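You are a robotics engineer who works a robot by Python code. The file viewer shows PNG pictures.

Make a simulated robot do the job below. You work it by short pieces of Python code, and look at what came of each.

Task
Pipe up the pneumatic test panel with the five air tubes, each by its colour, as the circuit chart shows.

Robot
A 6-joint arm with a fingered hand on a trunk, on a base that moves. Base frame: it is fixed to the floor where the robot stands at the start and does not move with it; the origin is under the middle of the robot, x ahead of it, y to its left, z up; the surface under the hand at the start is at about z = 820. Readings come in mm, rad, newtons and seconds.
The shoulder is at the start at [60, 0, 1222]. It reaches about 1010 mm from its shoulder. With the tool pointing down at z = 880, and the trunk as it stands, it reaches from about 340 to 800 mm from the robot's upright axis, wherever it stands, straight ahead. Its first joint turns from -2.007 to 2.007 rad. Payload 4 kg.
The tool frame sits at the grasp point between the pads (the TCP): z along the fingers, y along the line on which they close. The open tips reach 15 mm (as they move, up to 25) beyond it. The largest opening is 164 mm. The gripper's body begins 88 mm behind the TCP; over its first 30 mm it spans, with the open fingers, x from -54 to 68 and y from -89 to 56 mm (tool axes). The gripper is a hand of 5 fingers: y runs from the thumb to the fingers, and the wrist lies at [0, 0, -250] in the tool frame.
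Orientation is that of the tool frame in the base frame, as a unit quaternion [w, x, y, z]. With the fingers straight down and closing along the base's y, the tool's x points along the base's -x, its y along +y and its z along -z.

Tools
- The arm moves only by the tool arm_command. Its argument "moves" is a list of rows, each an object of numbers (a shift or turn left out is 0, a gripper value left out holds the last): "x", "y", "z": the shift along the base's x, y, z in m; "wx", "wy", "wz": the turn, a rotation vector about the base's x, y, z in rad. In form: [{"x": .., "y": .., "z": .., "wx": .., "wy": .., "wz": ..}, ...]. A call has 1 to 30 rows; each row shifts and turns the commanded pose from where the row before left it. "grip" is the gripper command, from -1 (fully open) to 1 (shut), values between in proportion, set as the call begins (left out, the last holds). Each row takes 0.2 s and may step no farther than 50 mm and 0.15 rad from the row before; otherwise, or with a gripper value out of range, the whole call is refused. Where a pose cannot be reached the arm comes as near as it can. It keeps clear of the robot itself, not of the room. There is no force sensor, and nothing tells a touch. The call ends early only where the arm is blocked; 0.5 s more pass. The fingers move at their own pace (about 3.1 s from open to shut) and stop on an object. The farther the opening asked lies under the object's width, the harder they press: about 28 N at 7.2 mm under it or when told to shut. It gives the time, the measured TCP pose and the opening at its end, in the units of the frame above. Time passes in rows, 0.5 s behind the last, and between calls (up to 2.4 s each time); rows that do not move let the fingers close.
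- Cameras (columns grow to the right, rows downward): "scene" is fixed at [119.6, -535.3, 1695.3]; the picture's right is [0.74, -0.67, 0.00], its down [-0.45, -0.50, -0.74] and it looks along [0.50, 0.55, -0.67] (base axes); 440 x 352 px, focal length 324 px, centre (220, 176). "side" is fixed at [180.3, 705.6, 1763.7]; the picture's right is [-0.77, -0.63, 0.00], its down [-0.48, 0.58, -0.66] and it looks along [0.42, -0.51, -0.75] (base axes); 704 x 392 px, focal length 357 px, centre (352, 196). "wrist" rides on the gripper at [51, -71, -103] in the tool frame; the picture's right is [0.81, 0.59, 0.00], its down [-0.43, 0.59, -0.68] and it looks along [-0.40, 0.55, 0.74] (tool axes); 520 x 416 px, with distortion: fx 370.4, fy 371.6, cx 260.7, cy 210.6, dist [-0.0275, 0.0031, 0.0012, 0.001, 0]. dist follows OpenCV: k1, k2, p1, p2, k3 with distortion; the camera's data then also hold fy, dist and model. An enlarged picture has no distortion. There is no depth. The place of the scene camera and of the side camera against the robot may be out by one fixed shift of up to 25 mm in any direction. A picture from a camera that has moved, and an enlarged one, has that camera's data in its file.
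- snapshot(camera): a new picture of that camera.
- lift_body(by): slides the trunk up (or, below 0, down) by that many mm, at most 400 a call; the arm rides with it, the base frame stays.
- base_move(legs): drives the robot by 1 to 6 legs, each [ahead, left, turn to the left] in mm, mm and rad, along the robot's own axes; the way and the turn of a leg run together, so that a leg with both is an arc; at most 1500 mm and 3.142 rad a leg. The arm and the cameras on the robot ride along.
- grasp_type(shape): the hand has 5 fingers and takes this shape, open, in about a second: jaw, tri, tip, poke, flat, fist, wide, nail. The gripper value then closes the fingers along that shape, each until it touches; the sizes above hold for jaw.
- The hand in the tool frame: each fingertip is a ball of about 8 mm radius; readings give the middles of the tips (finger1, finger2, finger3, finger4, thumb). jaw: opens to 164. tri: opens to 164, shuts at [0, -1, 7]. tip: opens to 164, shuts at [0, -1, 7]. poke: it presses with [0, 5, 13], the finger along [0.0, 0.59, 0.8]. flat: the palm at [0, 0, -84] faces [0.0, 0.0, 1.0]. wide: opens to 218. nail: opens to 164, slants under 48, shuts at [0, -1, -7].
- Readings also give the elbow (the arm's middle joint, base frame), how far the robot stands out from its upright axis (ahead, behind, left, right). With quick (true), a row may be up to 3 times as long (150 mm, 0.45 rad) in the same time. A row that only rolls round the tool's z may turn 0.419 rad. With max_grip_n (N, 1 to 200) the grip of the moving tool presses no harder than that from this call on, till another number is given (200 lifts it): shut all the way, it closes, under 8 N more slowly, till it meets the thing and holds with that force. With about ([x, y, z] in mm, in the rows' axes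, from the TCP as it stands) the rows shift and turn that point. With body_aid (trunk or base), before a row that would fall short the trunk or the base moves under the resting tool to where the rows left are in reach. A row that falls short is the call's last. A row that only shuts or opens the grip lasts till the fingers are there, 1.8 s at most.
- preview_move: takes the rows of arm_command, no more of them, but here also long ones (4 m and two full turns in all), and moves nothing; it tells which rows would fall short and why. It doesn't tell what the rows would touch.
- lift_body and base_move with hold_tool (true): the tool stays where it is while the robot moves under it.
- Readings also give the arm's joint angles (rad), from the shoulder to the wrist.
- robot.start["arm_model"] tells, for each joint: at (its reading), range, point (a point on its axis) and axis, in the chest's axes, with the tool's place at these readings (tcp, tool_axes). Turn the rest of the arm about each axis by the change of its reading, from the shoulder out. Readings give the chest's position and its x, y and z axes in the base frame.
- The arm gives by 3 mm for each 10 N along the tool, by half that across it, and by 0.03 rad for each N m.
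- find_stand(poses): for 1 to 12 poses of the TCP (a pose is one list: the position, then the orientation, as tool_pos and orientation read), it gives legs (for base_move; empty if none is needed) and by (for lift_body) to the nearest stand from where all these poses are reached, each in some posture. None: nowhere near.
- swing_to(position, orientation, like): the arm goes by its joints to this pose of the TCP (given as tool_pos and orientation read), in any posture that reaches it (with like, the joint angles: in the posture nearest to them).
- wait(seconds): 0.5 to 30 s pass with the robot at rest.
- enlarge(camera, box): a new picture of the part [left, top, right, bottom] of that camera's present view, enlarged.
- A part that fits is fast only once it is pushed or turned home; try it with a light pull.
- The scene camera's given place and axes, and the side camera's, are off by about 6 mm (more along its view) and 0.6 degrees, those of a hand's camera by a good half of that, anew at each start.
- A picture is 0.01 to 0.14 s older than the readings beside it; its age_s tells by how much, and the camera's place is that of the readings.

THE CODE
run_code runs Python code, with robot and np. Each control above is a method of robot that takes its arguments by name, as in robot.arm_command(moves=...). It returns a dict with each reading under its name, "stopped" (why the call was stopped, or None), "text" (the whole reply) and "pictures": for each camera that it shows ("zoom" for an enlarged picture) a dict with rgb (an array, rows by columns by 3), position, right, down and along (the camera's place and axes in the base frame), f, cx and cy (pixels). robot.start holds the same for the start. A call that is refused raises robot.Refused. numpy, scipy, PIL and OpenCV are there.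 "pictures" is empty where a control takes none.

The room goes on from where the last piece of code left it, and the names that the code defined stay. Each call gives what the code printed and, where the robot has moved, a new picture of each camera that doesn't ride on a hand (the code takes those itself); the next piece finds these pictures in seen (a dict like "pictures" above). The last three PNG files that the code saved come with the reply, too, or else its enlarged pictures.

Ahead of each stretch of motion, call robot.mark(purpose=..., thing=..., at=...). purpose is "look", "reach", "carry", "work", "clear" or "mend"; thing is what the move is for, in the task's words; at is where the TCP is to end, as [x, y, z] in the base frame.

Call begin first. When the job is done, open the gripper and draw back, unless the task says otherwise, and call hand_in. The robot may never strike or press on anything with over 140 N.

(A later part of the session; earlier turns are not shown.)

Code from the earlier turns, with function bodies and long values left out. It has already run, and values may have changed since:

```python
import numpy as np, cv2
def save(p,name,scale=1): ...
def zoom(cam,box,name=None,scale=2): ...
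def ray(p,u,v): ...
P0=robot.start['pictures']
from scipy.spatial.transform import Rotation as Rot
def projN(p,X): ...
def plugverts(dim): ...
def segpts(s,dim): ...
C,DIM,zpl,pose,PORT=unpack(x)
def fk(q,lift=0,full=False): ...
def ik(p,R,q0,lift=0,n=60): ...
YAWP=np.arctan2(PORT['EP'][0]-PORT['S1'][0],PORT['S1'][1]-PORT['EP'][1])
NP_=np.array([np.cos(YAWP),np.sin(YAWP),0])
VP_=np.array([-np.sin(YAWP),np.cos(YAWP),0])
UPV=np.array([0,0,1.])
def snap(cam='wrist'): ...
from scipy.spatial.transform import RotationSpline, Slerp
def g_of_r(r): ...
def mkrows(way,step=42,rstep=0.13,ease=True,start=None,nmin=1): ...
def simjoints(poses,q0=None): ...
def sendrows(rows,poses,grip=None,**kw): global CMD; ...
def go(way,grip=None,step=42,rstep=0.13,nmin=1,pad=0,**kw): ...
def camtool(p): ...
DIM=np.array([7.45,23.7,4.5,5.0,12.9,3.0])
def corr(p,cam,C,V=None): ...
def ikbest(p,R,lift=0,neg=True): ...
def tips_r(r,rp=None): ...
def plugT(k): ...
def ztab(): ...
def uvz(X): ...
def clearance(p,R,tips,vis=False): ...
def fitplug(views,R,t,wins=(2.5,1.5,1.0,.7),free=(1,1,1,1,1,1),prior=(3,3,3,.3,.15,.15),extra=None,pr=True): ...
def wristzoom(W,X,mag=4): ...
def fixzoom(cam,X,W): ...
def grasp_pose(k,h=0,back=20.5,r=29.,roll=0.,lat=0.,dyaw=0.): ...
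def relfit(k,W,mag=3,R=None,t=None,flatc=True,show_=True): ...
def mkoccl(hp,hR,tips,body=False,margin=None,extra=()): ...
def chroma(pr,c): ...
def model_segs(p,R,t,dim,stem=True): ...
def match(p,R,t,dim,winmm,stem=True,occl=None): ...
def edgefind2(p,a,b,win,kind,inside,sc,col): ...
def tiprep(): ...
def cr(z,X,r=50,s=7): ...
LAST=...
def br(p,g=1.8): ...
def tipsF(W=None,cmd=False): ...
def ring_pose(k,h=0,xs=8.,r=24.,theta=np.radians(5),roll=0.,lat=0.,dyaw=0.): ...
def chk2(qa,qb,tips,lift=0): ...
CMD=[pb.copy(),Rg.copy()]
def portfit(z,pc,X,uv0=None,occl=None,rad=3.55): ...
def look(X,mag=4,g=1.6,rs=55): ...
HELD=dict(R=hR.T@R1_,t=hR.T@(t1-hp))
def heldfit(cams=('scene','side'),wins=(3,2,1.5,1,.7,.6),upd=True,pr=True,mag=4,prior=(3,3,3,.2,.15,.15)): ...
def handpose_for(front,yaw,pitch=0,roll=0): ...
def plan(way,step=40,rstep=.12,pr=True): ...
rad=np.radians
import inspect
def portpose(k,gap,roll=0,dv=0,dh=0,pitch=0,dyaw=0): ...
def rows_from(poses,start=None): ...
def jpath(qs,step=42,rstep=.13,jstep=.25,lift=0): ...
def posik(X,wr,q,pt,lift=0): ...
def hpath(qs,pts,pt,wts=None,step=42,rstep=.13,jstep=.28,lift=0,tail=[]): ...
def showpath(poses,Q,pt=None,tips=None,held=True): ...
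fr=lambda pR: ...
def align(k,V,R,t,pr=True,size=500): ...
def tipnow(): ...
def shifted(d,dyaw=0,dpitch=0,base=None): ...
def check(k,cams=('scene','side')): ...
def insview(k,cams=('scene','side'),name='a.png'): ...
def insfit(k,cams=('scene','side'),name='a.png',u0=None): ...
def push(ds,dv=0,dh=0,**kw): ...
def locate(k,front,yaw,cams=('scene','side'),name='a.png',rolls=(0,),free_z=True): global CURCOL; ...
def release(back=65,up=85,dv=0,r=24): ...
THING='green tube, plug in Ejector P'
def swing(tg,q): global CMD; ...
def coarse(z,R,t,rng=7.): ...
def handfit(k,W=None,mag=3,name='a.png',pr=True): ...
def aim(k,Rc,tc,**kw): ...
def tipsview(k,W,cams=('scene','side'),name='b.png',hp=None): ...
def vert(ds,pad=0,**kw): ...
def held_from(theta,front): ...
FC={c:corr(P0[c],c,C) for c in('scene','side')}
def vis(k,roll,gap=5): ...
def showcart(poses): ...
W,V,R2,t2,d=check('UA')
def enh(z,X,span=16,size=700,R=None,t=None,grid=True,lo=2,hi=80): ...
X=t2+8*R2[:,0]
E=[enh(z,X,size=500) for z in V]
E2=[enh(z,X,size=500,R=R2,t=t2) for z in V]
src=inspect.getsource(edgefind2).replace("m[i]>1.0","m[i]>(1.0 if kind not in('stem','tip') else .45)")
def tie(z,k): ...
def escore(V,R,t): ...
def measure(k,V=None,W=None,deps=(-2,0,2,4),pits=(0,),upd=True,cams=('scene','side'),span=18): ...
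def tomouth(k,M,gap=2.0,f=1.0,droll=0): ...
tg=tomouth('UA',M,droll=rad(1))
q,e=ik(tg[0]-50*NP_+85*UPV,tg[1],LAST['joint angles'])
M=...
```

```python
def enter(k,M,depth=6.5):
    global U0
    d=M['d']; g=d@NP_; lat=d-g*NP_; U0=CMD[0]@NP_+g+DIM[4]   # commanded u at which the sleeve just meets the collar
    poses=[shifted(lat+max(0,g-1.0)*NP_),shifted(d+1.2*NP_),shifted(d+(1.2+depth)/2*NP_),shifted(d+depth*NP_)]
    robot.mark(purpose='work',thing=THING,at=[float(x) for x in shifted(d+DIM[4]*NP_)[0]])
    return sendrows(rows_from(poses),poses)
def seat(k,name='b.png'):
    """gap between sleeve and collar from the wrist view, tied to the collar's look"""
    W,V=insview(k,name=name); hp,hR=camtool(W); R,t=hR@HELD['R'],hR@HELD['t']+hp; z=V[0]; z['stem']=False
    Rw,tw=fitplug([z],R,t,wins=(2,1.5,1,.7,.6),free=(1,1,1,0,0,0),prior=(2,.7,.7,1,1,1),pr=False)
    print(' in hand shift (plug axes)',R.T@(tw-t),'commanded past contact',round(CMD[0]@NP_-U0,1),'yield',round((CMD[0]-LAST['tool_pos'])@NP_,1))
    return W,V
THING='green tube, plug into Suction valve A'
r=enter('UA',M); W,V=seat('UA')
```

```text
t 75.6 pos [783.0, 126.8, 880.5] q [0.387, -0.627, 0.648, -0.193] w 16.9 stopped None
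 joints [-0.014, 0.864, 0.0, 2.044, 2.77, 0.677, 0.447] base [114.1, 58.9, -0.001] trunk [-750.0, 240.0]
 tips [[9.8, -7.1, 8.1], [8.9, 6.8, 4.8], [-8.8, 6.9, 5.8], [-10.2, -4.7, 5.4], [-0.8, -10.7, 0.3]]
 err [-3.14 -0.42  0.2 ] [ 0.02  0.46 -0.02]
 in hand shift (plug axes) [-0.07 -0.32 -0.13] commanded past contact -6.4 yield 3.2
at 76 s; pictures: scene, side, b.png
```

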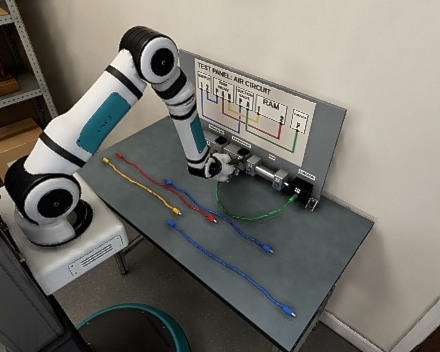

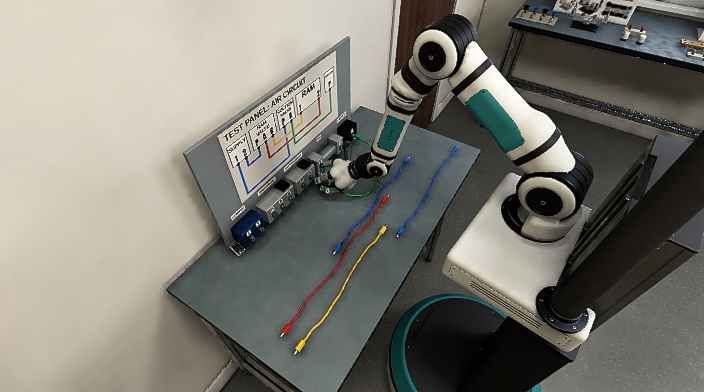

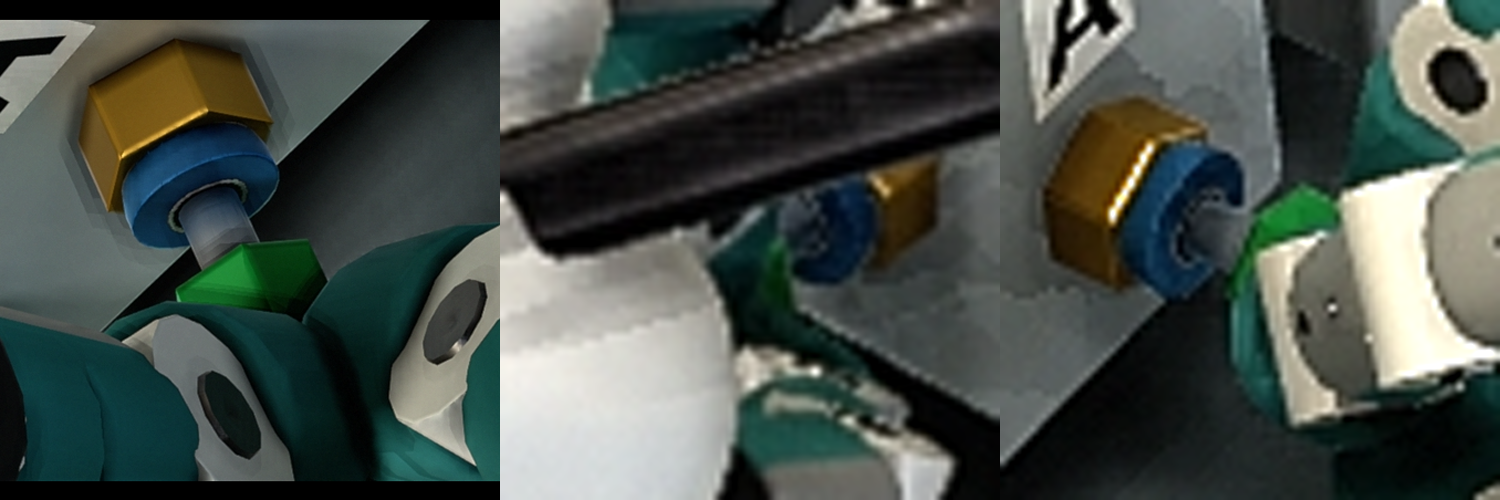

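```python
def home(k,over=7.4):
    D=U0+over-CMD[0]@NP_; n=max(2,int(np.ceil(D/3.3)))
    robot.mark(purpose='work',thing=THING,at=[float(x) for x in CMD[0]+(D-over)*NP_])
    r=push([D/n]*n); return seat(k,'a.png')
def tug(k,under=3.4):
    D=U0-under-CMD[0]@NP_
    robot.mark(purpose='work',thing=THING+', light pull',at=[float(x) for x in CMD[0]+D*NP_])
    r=push([D*.55,D*.25,D*.2]); return seat(k,'b.png')
W,V=home('UA')
```

```text
t 76.8 pos [793.7, 128.2, 881.0] q [0.387, -0.629, 0.647, -0.192] w 17.2 stopped None
 joints [-0.017, 0.874, 0.0, 2.011, 2.763, 0.651, 0.459] base [114.0, 58.9, -0.001] trunk [-750.0, 240.0]
 tips [[9.4, -5.1, 7.9], [8.9, 6.8, 4.8], [-8.8, 6.9, 5.8], [-10.2, -4.7, 5.4], [-0.3, -9.7, 0.1]]
 err [-6.15 -0.65  0.7 ] [-0.02  0.54  0.24]
 in hand shift (plug axes) [-0.19 -0.26 -0.23] commanded past contact 7.4 yield 6.2
at 77 s; pictures: scene, side, a.png
```

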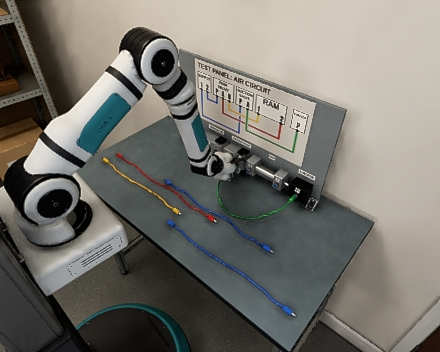

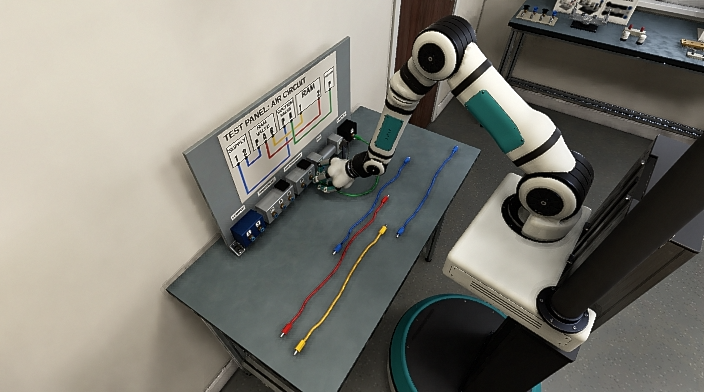

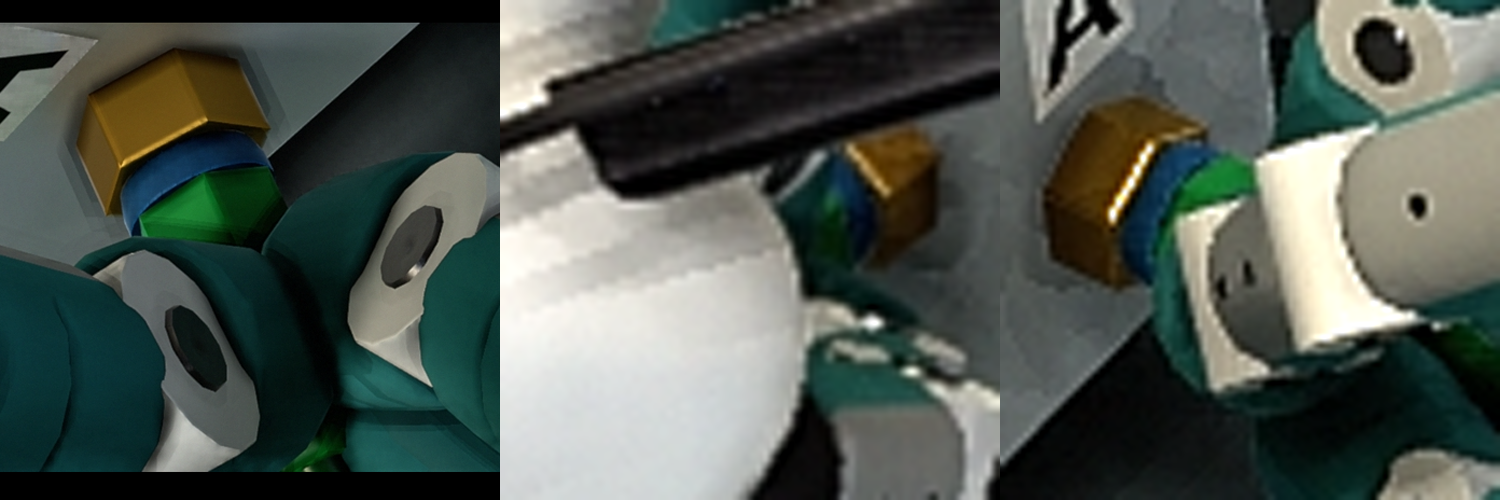

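```python
W,V=tug('UA')
```

```text
t 77.9 pos [791.7, 128.9, 880.2] q [0.388, -0.627, 0.647, -0.194] w 16.3 stopped None
 joints [-0.017, 0.867, 0.0, 2.028, 2.773, 0.667, 0.45] base [114.4, 59.0, -0.001] trunk [-750.0, 240.0]
 tips [[10.4, -6.3, 7.4], [8.4, 5.5, 4.8], [-9.2, 5.6, 5.9], [-10.1, -5.7, 6.5], [-0.3, -9.7, 0.1]]
 err [ 2.58  1.33 -0.1 ] [-0.    0.27  0.03]
 in hand shift (plug axes) [ 0.26 -0.59 -0.29] commanded past contact -3.4 yield -2.7
at 78 s; pictures: scene, side, b.png
```

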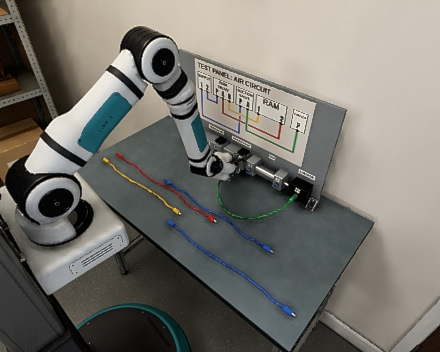

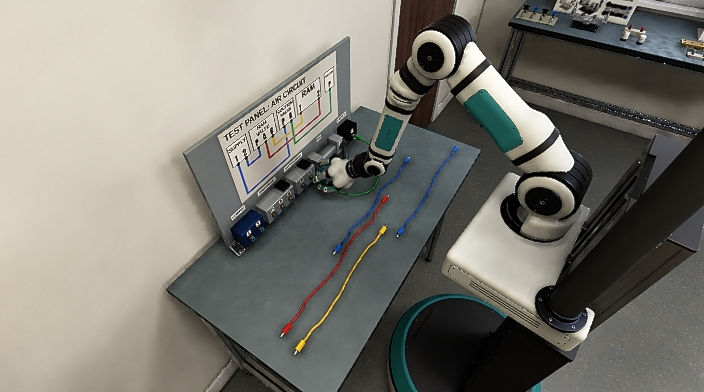

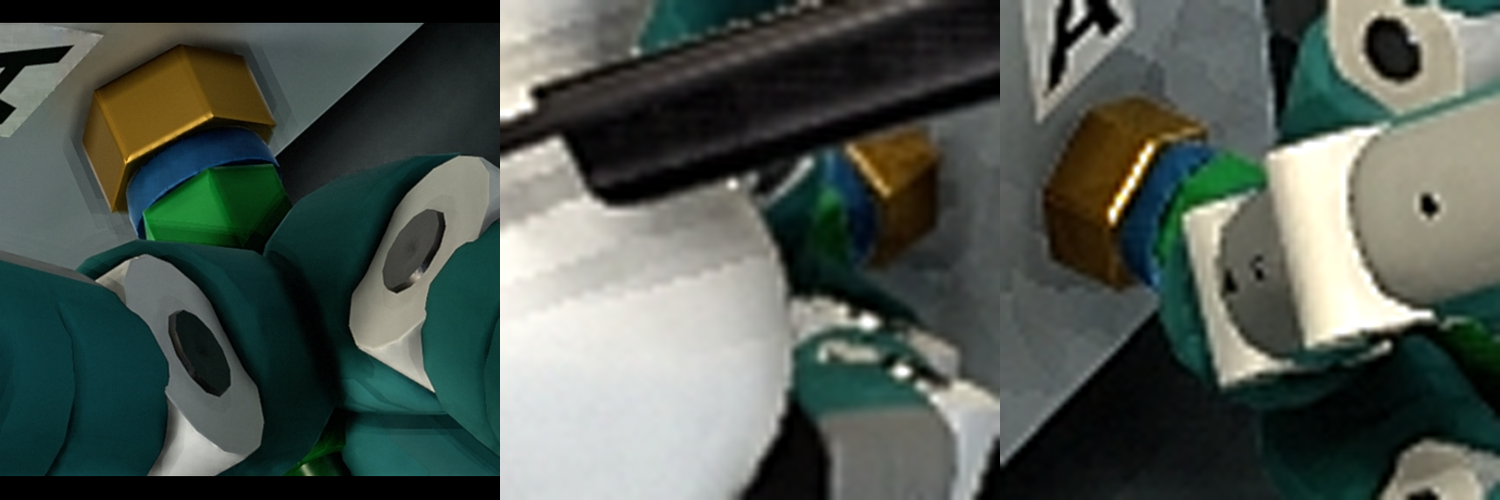

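```python
def release(back=65,up=85,dv=0,r=24):
    p0,R0=CMD[0].copy(),CMD[1].copy(); w=-R0[:,2]; w=w-(w@NP_)*NP_; w/=np.linalg.norm(w)
    way=[(p0-16*NP_+14*w,R0),(p0-back*NP_+up*w+dv*VP_,R0)]
    rows,poses=mkrows(way,step=30); Q,m=simjoints(poses); print('margins',m)
    robot.mark(purpose='clear',thing=THING,at=[float(x) for x in way[-1][0]])
    return sendrows([{'x':0.0}]*3+rows,poses,grip=g_of_r(r))
def topview(cam,u0,u1,v0,v1,s=1.5,h=3,mag=3):
    """view from above (panel at the top, left is left), stitched from enlarged pictures"""
    vv,uu=np.meshgrid(np.arange(v1,v0,-1/s),np.arange(u1,u0,-1/s)); X=PORT['EP']+uu[...,None]*NP_+vv[...,None]*VP_; X[...,2]=ztab()+h
    P=projN(FC[cam],X); H,Wd=P0[cam]['rgb'].shape[:2]; out=np.zeros(uu.shape+(3,),np.uint8); w,hh=Wd//mag,H//mag
    x0,y0=np.maximum(P.reshape(-1,2).min(0),0).astype(int); x1,y1=np.minimum(P.reshape(-1,2).max(0),[Wd-1,H-1])
    for l in range(x0,int(x1)+1,w-4):
        for t in range(y0,int(y1)+1,hh-4):
            l_,t_=min(l,Wd-w),min(t,H-hh)
            if not ((P[...,0]>l_)&(P[...,0]<l_+w)&(P[...,1]>t_)&(P[...,1]<t_+hh)).any(): continue
            z=corr(zoom(cam,[int(l_),int(t_),int(l_+w),int(t_+hh)]),cam,C); Q=projN(z,X).astype(np.float32)-.5; zh,zw=z['rgb'].shape[:2]
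            ok=(Q[...,0]>1)&(Q[...,0]<zw-2)&(Q[...,1]>1)&(Q[...,1]<zh-2); out[ok]=cv2.remap(z['rgb'],Q[...,0],Q[...,1],cv2.INTER_CUBIC)[ok]
    out=br(out,1.25).copy()
    for v in range(int(np.ceil(v0/100))*100,int(v1),100):
        x=int((v1-v)*s); cv2.line(out,(x,0),(x,8),(255,255,255),1); cv2.putText(out,str(v),(x-14,22),0,.45,(255,255,255),1)
        for u in range(int(np.ceil(u0/50))*50,int(u1),50): cv2.circle(out,(x,int((u1-u)*s)),1,(255,255,255),-1)
    for u in range(int(np.ceil(u0/50))*50,int(u1),50): cv2.putText(out,str(u),(2,int((u1-u)*s)+4),0,.45,(255,255,255),1)
    return out
r=release(65,90)
W,V=insview('UA',name='a.png')
save(topview('side',-420,30,-260,820,1.4),'b.png'); save(topview('scene',-420,30,-260,820,1.4),'c.png')
```

```text
margins [1.9  0.87 0.26 0.09 0.72 2.51]
t 80.6 pos [728.1, 98.6, 968.2] q [0.387, -0.628, 0.647, -0.194] w 33.3 stopped None
 joints [0.061, 0.553, 0.0, 2.306, 2.653, 0.641, 0.508] base [114.1, 58.9, -0.001] trunk [-750.0, 240.0]
 tips [[22.4, -7.0, 6.8], [14.1, 19.9, 7.2], [-14.4, 18.2, 7.1], [-22.7, -7.5, 5.6], [0.8, -23.7, 6.2]]
 err [ 1.1  -0.92  0.28] [-0.12  0.37  0.08]
at 81 s; pictures: scene, side, a.png, b.png, c.png
```

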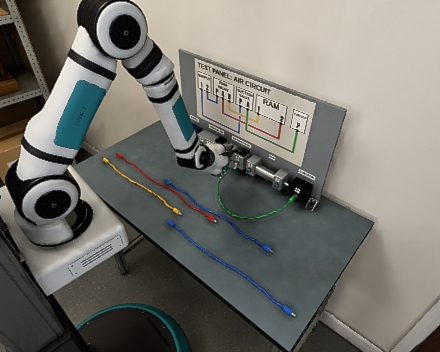

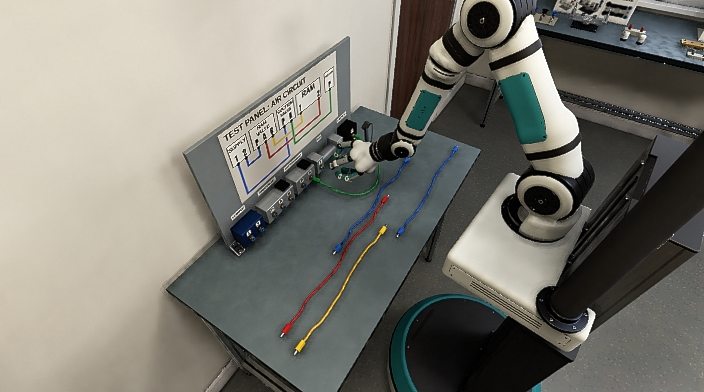

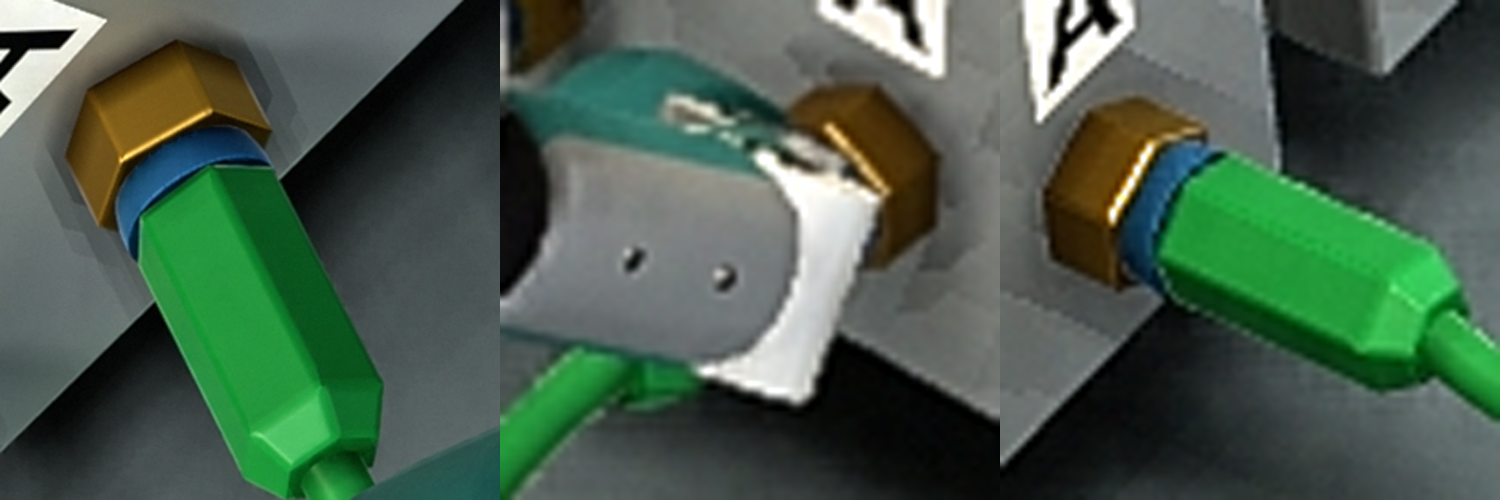

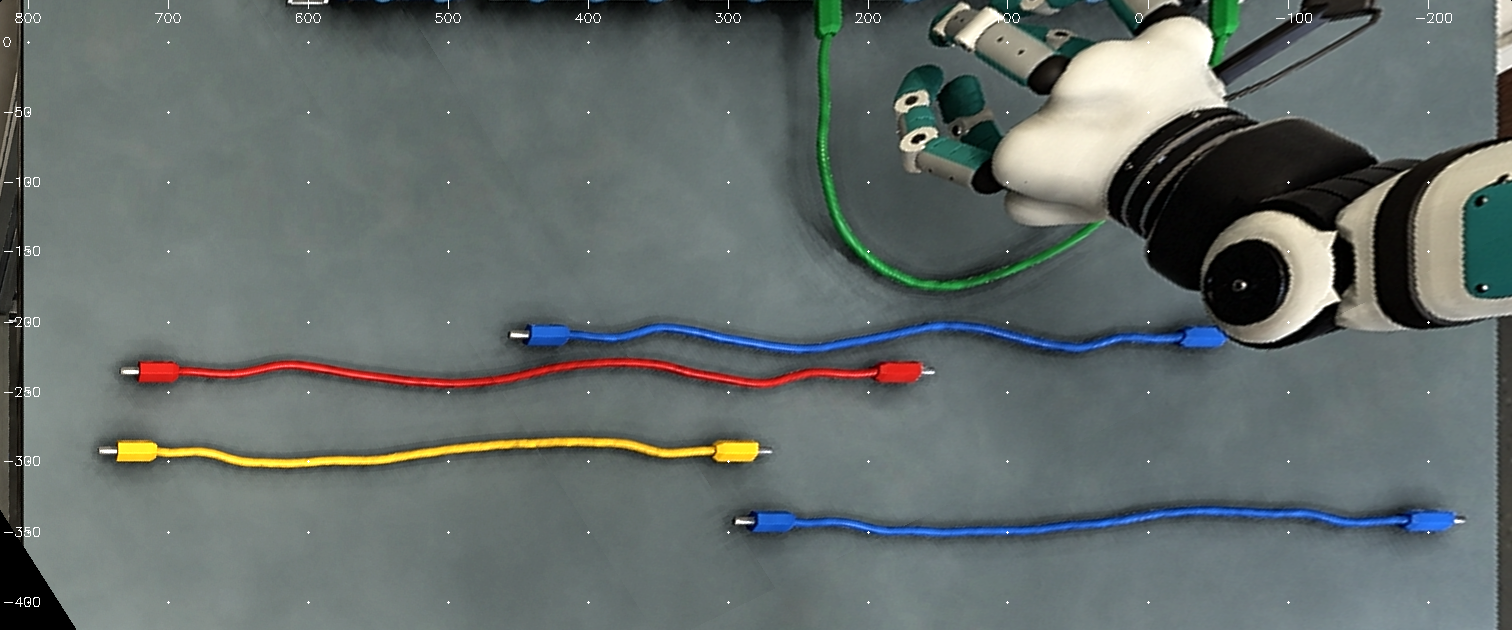

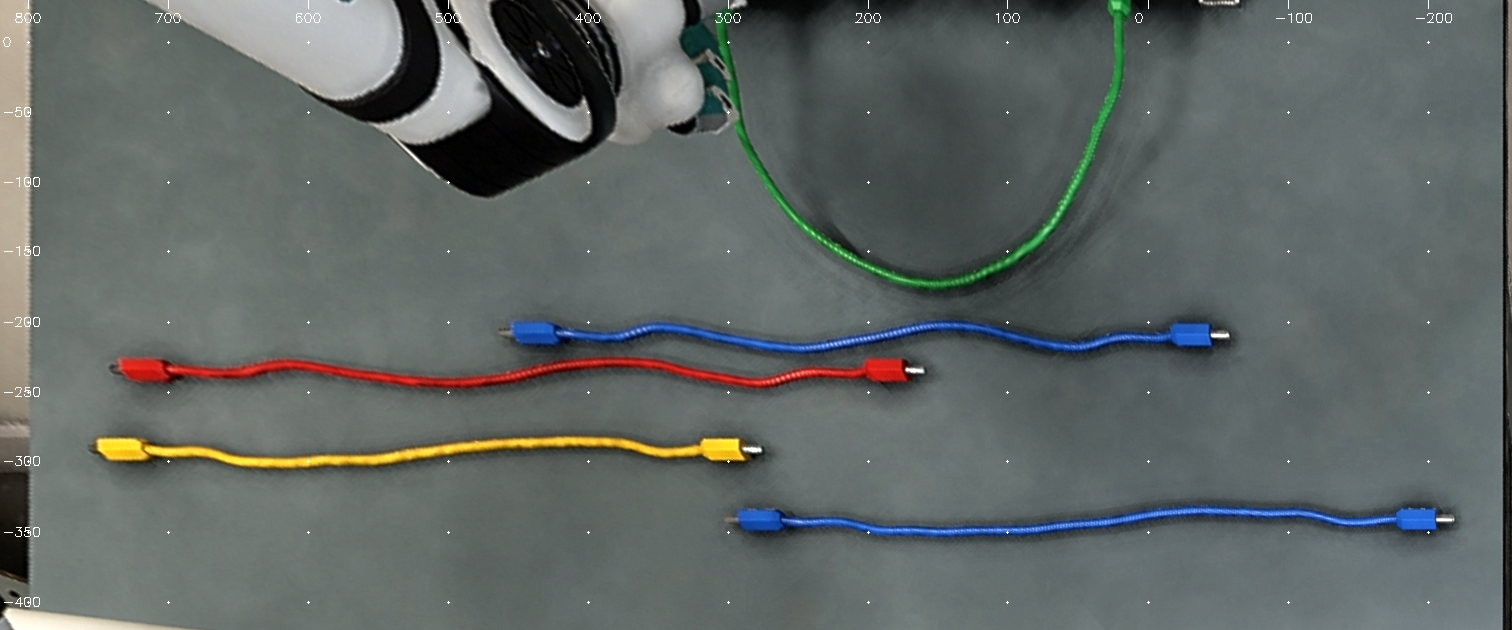

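```python
R,t=locate('RR',plugT('RR')[1],pose['RR'][2],name='b.png'); print('moved',t-plugT('RR')[1]); 
tg=ring_pose('RR',h=36); qh=ikbest(*tg,neg=False); qa=np.array(LAST['joint angles']); print(qh,chk2(qa,qh,tips_r(24)))
for s in np.linspace(0,1,6): 
    p,R=fk(qa+(qh-qa)*s); print(uvz(p),clearance(p,R,tips_r(24)))
if chk2(qa,qh,tips_r(24))[0]>30:
    robot.mark(purpose='reach',thing='red tube, right plug',at=[float(x) for x in ring_pose('RR',0)[0]])
    r=swing(tg,qh)
    W=snap(); Rc,tc=handfit('RR',W); save(W,'c.png',2)
```

```text
fit cost 8.3 n [27, 25] shift [-0.04 -0.09  0.25] [-1.08  0.8   0.24]
RR front [597.36   7.86 825.8 ] uvz [-236.34  170.52    6.53] ypr [-82.63   0.96  -4.8 ]
moved [-0.09  0.08  0.08]
[ 0.04  0.63  0.    2.14 -0.24  0.37 -1.5 ] (106.0, 38.3, 111, -1)
[-97.53 245.38 150.23] (106.0, 14, 115.5)
[-134.43  306.24  126.26] (122.3, 2, 95.9)
[-189.31  323.27   97.38] (155.5, 4, 70.7)
[-235.35  297.16   71.98] (185.3, 3, 49.4)
[-253.    243.93   57.  ] (191.6, 6, 38.7)
[-236.28  186.94   55.17] (179.3, 9, 38.5)
t 85.9 pos [596.1, 23.6, 875.0] q [0.005, -0.059, 0.997, -0.046] w 33.3 stopped None
 joints [0.037, 0.618, 0.0, 2.152, -0.248, 0.367, -1.492] base [114.1, 58.9, -0.001] trunk [-750.0, 240.0]
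 tips [[22.4, -7.0, 6.8], [14.1, 19.9, 7.2], [-14.4, 18.2, 7.1], [-22.7, -7.5, 5.6], [0.8, -23.7, 6.2]]
 err [ 0.61 -0.58  0.57] [-0.27 -0.29 -0.05]
fit cost 4.0 n [11] shift [-0.07 -0.13  0.2 ] [-4.64  0.37 -0.05]
 vs fixed cams: as read [-1.14  1.12  0.1 ] in commanded frame [-0.    0.5  -0.34] ypr [-83.13   0.5   -4.15] was yaw -83.2
at 86 s; pictures: scene, side, b.png, a.png, c.png
```

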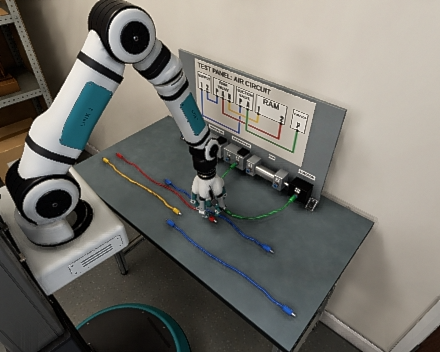

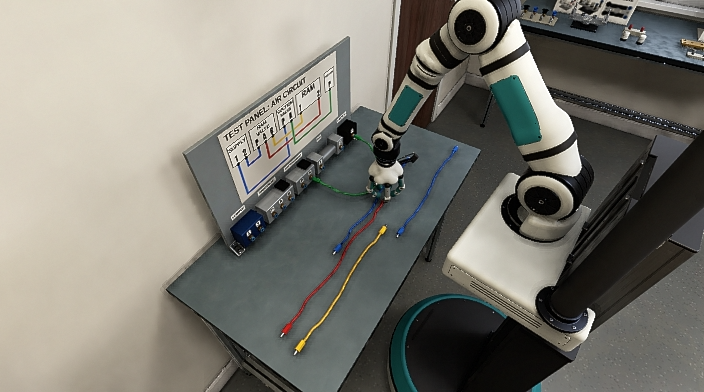

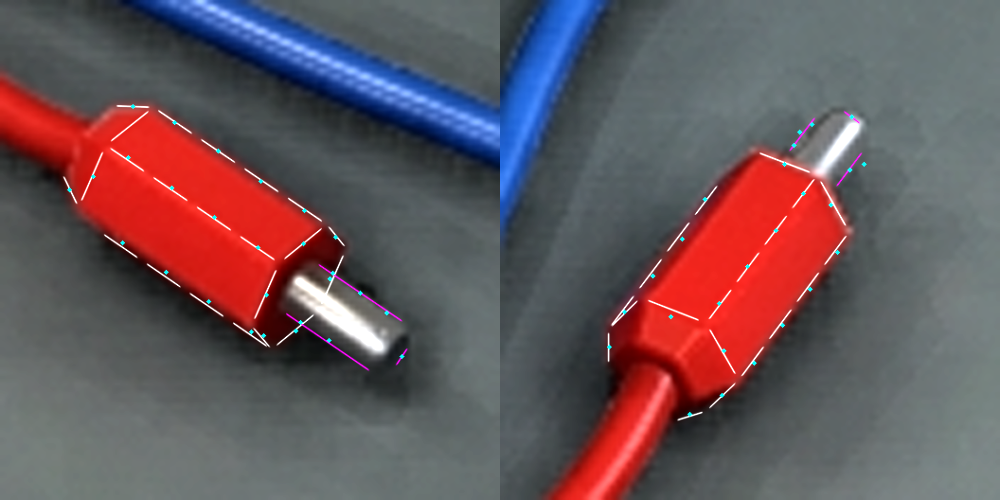

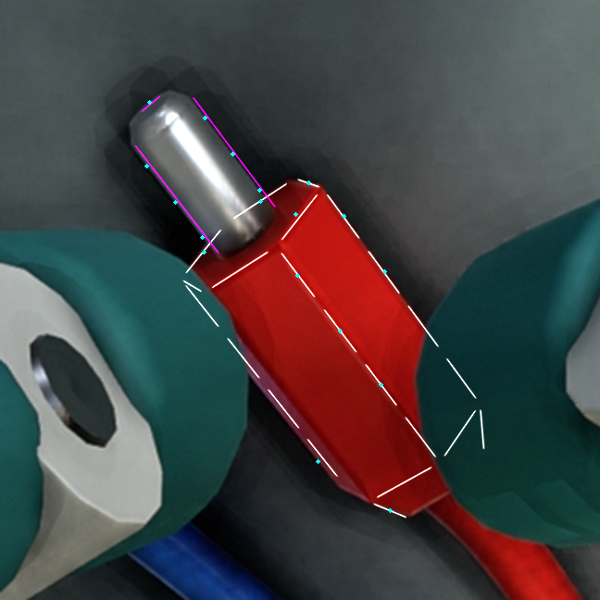

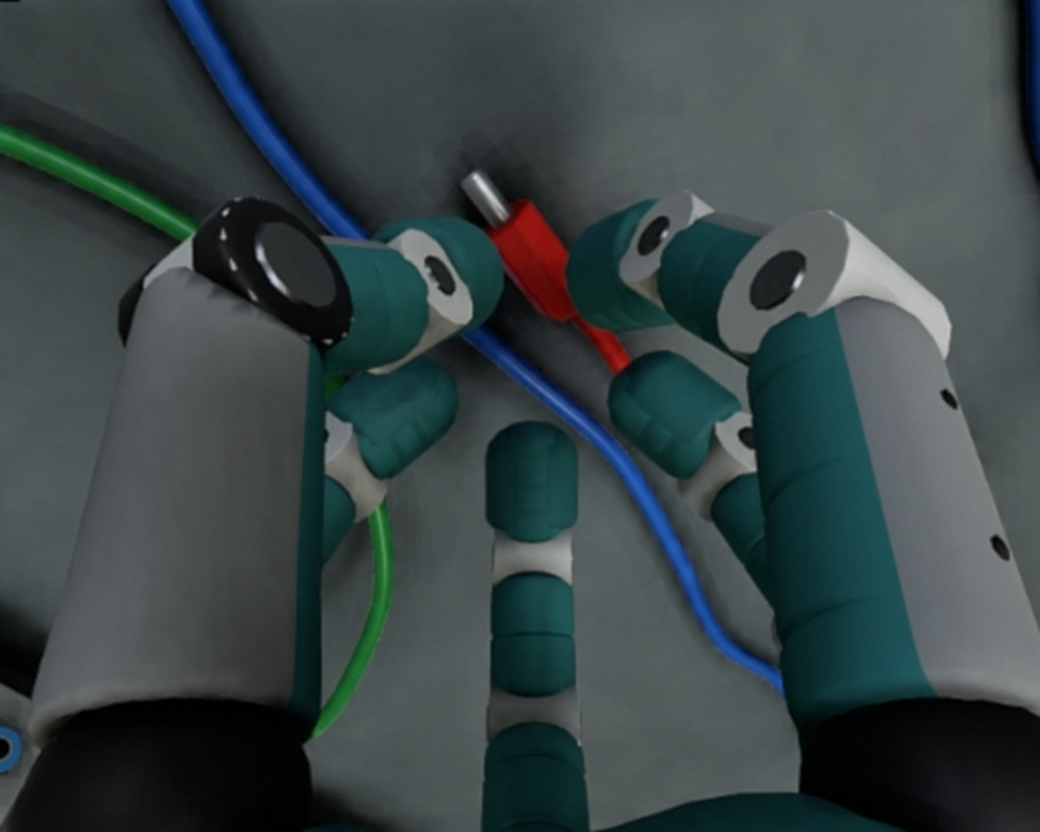

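```python
def descend(k,Rc,tc,h=-.7,xs=8.4):
    tg=aim(k,Rc,tc,h=h,xs=xs); H=CMD[0][2]-tg[0][2]; hs=[x for x in (H*.8,H*.5,9.5,5,2.2) if x<H-1]+[0]
    sl=Slerp([0,1],Rot.from_matrix([CMD[1],tg[1]])); poses=[]
    for x in hs:
        f=min(1,(H-x)/max(H-9.5,1)); p=CMD[0]+(tg[0]-CMD[0])*f; p[2]=tg[0][2]+x; poses.append((p,sl(f).as_matrix()))
    r=sendrows(rows_from(poses),poses); W=snap(); tipsview(k,W); save(br(W,1.5),'c.png',2); return W
W=descend('RR',Rc,tc)
```

```text
t 87.5 pos [594.8, 24.8, 840.1] q [0.005, -0.059, 0.997, -0.047] w 31.8 stopped None
 joints [0.035, 0.714, 0.0, 2.121, -0.307, 0.302, -1.428] base [114.1, 58.9, -0.001] trunk [-750.0, 240.0]
 tips [[22.4, -7.0, 6.8], [14.1, 19.9, 7.2], [-14.4, 18.2, 7.1], [-22.7, -7.5, 5.6], [-0.3, -24.8, 7.9]]
 err [-0.72  0.51  2.37] [-0.38 -0.3  -0.09]
at 88 s; pictures: scene, side, b.png, c.png
```

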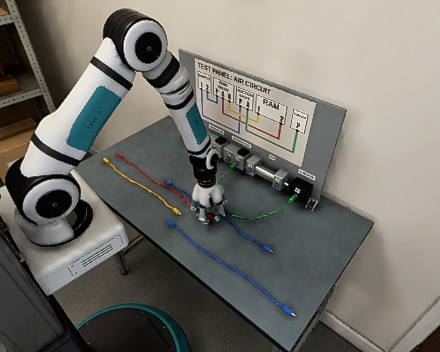

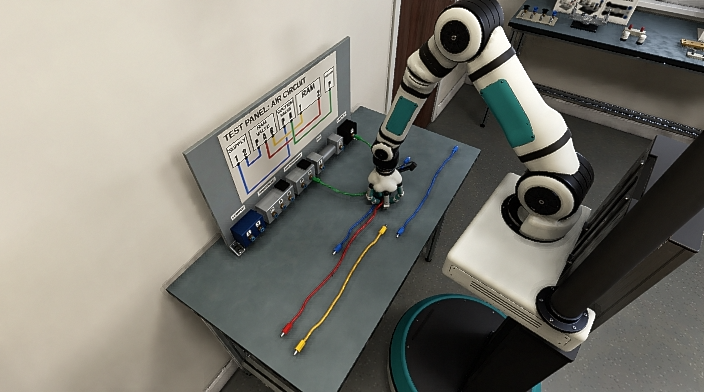

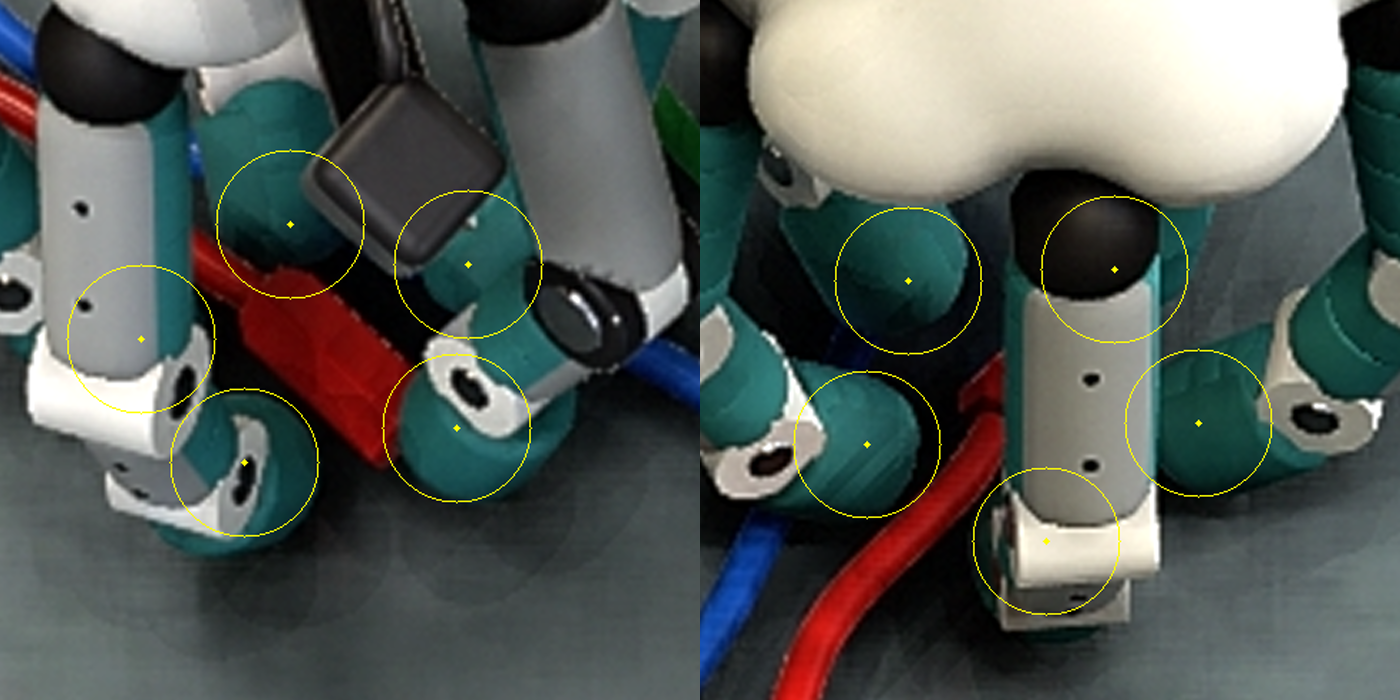

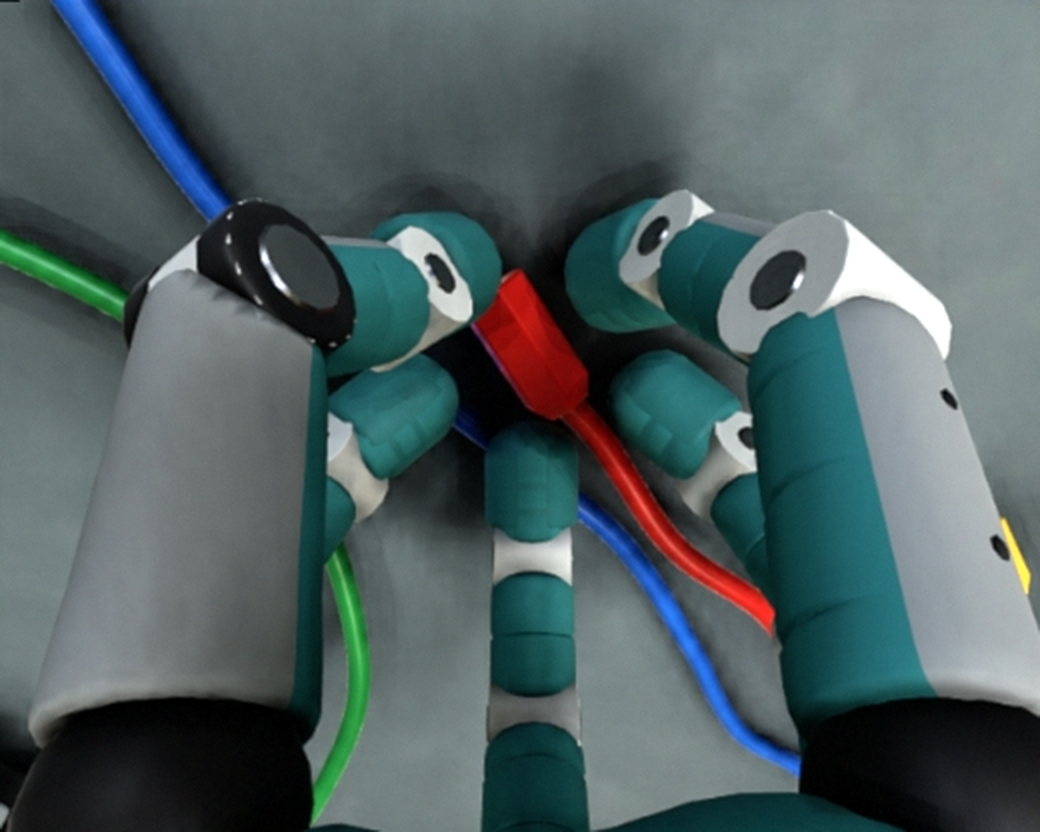

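```python
def cage():
    r=sendrows([{'x':0.0}]*3,[CMD],grip=1,max_grip_n=4); W=snap(); return W
W=cage(); tipsview('RR',W); save(br(W,1.5),'c.png',2)
```

```text
t 89.6 pos [594.6, 25.1, 840.3] q [0.005, -0.059, 0.997, -0.047] w 20.1 stopped None
 joints [0.033, 0.714, 0.0, 2.122, -0.309, 0.304, -1.424] base [114.1, 58.9, -0.001] trunk [-750.0, 240.0]
 tips [[11.8, -3.1, 7.0], [10.5, 13.4, 7.3], [-11.2, 12.9, 6.7], [-12.8, -3.2, 5.4], [0.3, -21.9, 6.9]]
 err [-0.92  0.81  2.57] [-0.38 -0.3  -0.09]
at 90 s; pictures: scene, side, b.png, c.png
```

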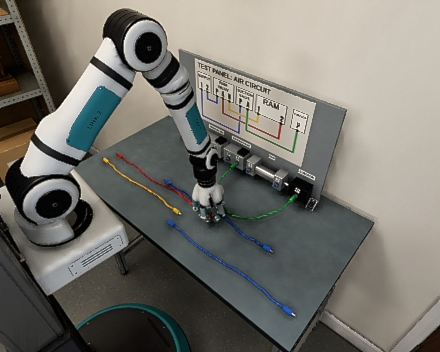

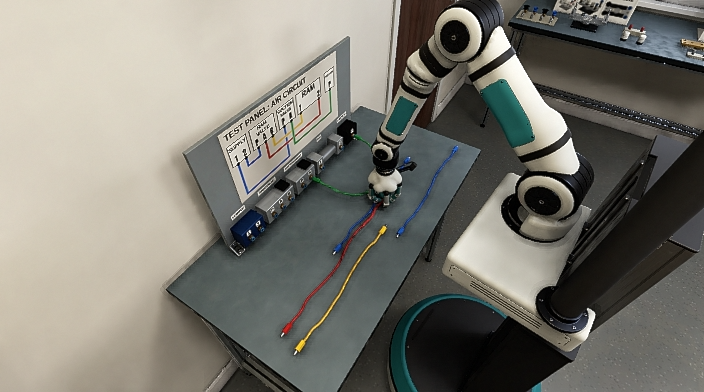

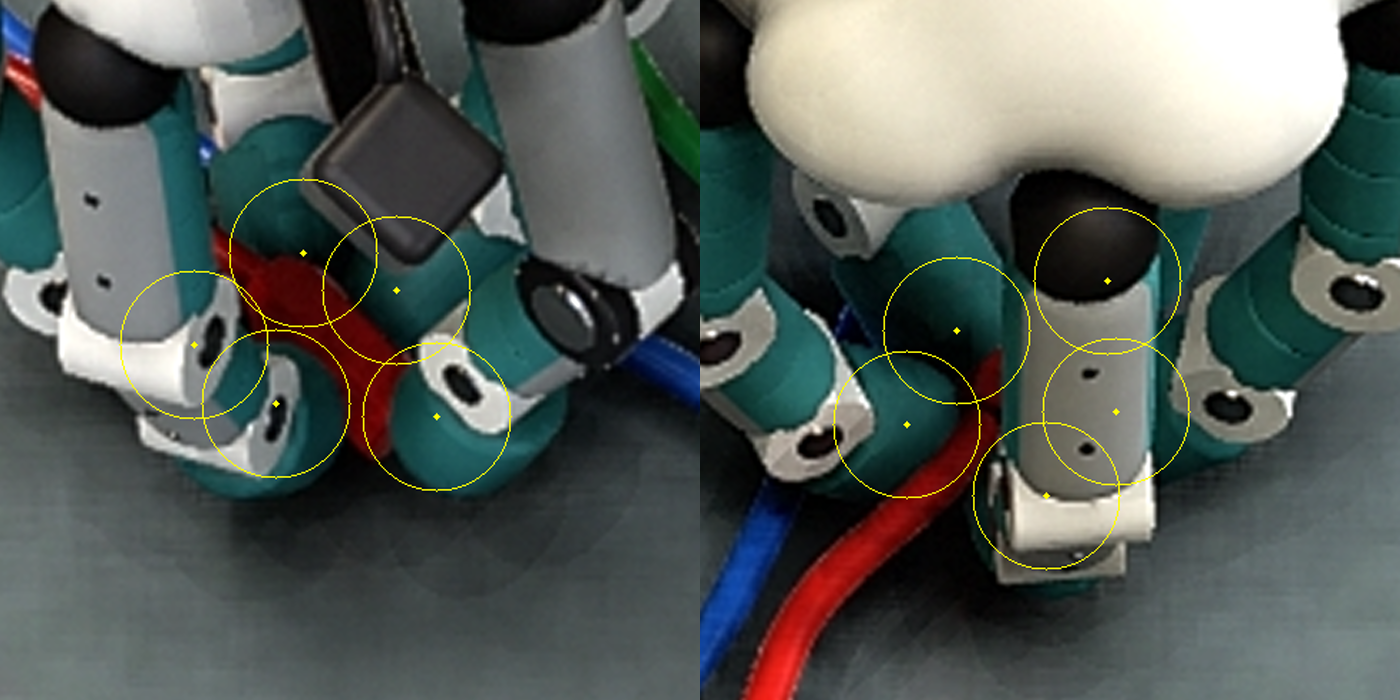

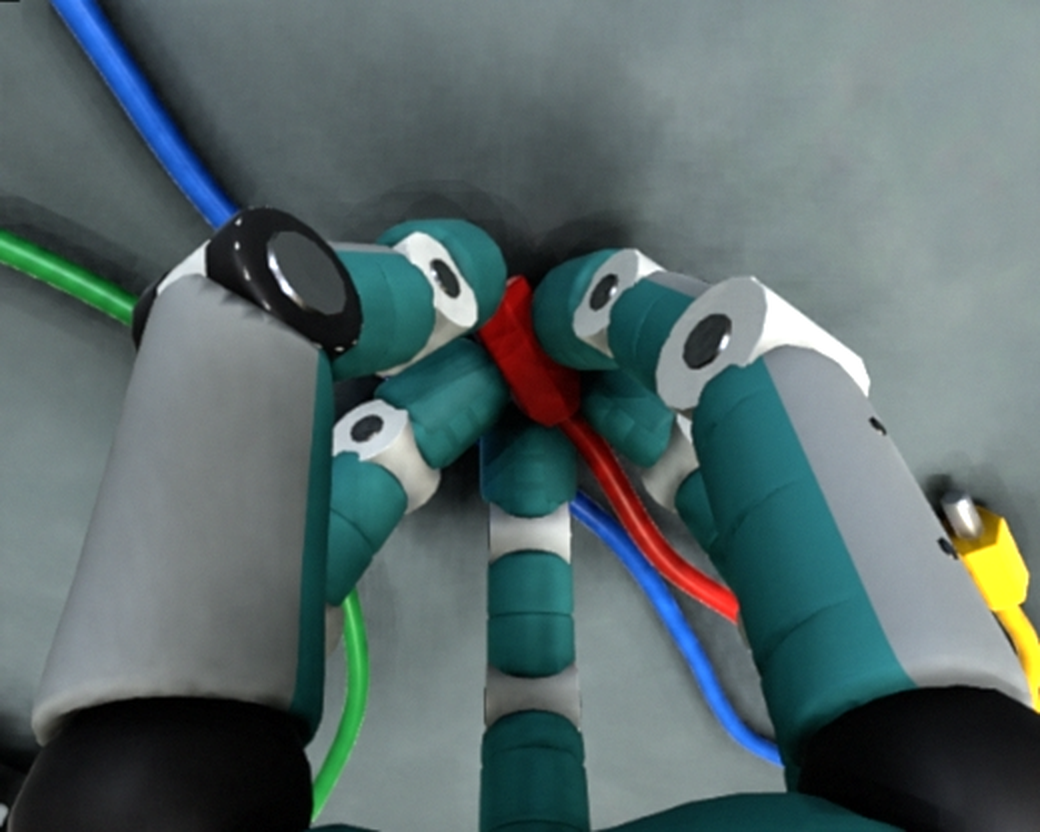

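```python
def flip(thing,extra=0):
    robot.mark(purpose='carry',thing=thing,at=[float(x) for x in CMD[0]+15*UPV])
    r=vert([(9+extra)/6]*6); W1=snap()
    r=vert([2]*3,pad=2,grip=1,max_grip_n=200)
    HELD.update(held_from(rad(45),[-.5,-15.5,22]))
    W,V,R2,t2=heldfit(wins=(3,2.5,2,1.5,1,.7,.6)); print('tip',uvz(t2+12.9*R2[:,0]))
    save(np.hstack([br(W1,1.5),br(W,1.5)]),'c.png',1.4); return W
W=flip('red tube, right plug',.7)
```

```text
t 91.1 pos [595.8, 24.1, 847.2] q [0.005, -0.059, 0.997, -0.046] w 19.1 stopped None
 joints [0.037, 0.693, 0.0, 2.128, -0.288, 0.316, -1.45] base [114.1, 58.9, -0.001] trunk [-750.0, 240.0]
 tips [[10.9, -4.6, 6.9], [10.1, 9.9, 7.2], [-10.5, 11.3, 7.3], [-11.5, -4.1, 6.1], [-0.1, -19.9, 5.0]]
 err [ 0.28 -0.19 -0.23] [-0.27 -0.29 -0.09]
t 92.2 pos [594.8, 23.4, 853.3] q [0.003, -0.057, 0.997, -0.046] w 18.1 stopped None
 joints [0.037, 0.674, 0.0, 2.138, -0.279, 0.325, -1.457] base [114.1, 58.9, -0.001] trunk [-750.0, 240.0]
 tips [[10.6, -5.1, 5.9], [9.4, 8.7, 6.2], [-9.9, 10.0, 5.7], [-10.4, -4.0, 5.9], [-0.3, -18.2, 6.4]]
 err [-0.72 -0.89 -0.13] [-0.28 -0.08 -0.33]
fit cost 2.9 n [5, 5, 0] shift [-1.08 -1.62 -0.33] [12.02 -3.34  3.35]
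in hand: front [  0.34 -15.14  20.76] axis [-0.05 -0.75  0.66] theta_rel 41.3 tip moved [ 0.17 -0.2  -1.85]
tip [-237.31  158.49    7.54]
at 92 s; pictures: scene, side, a.png, c.png
```

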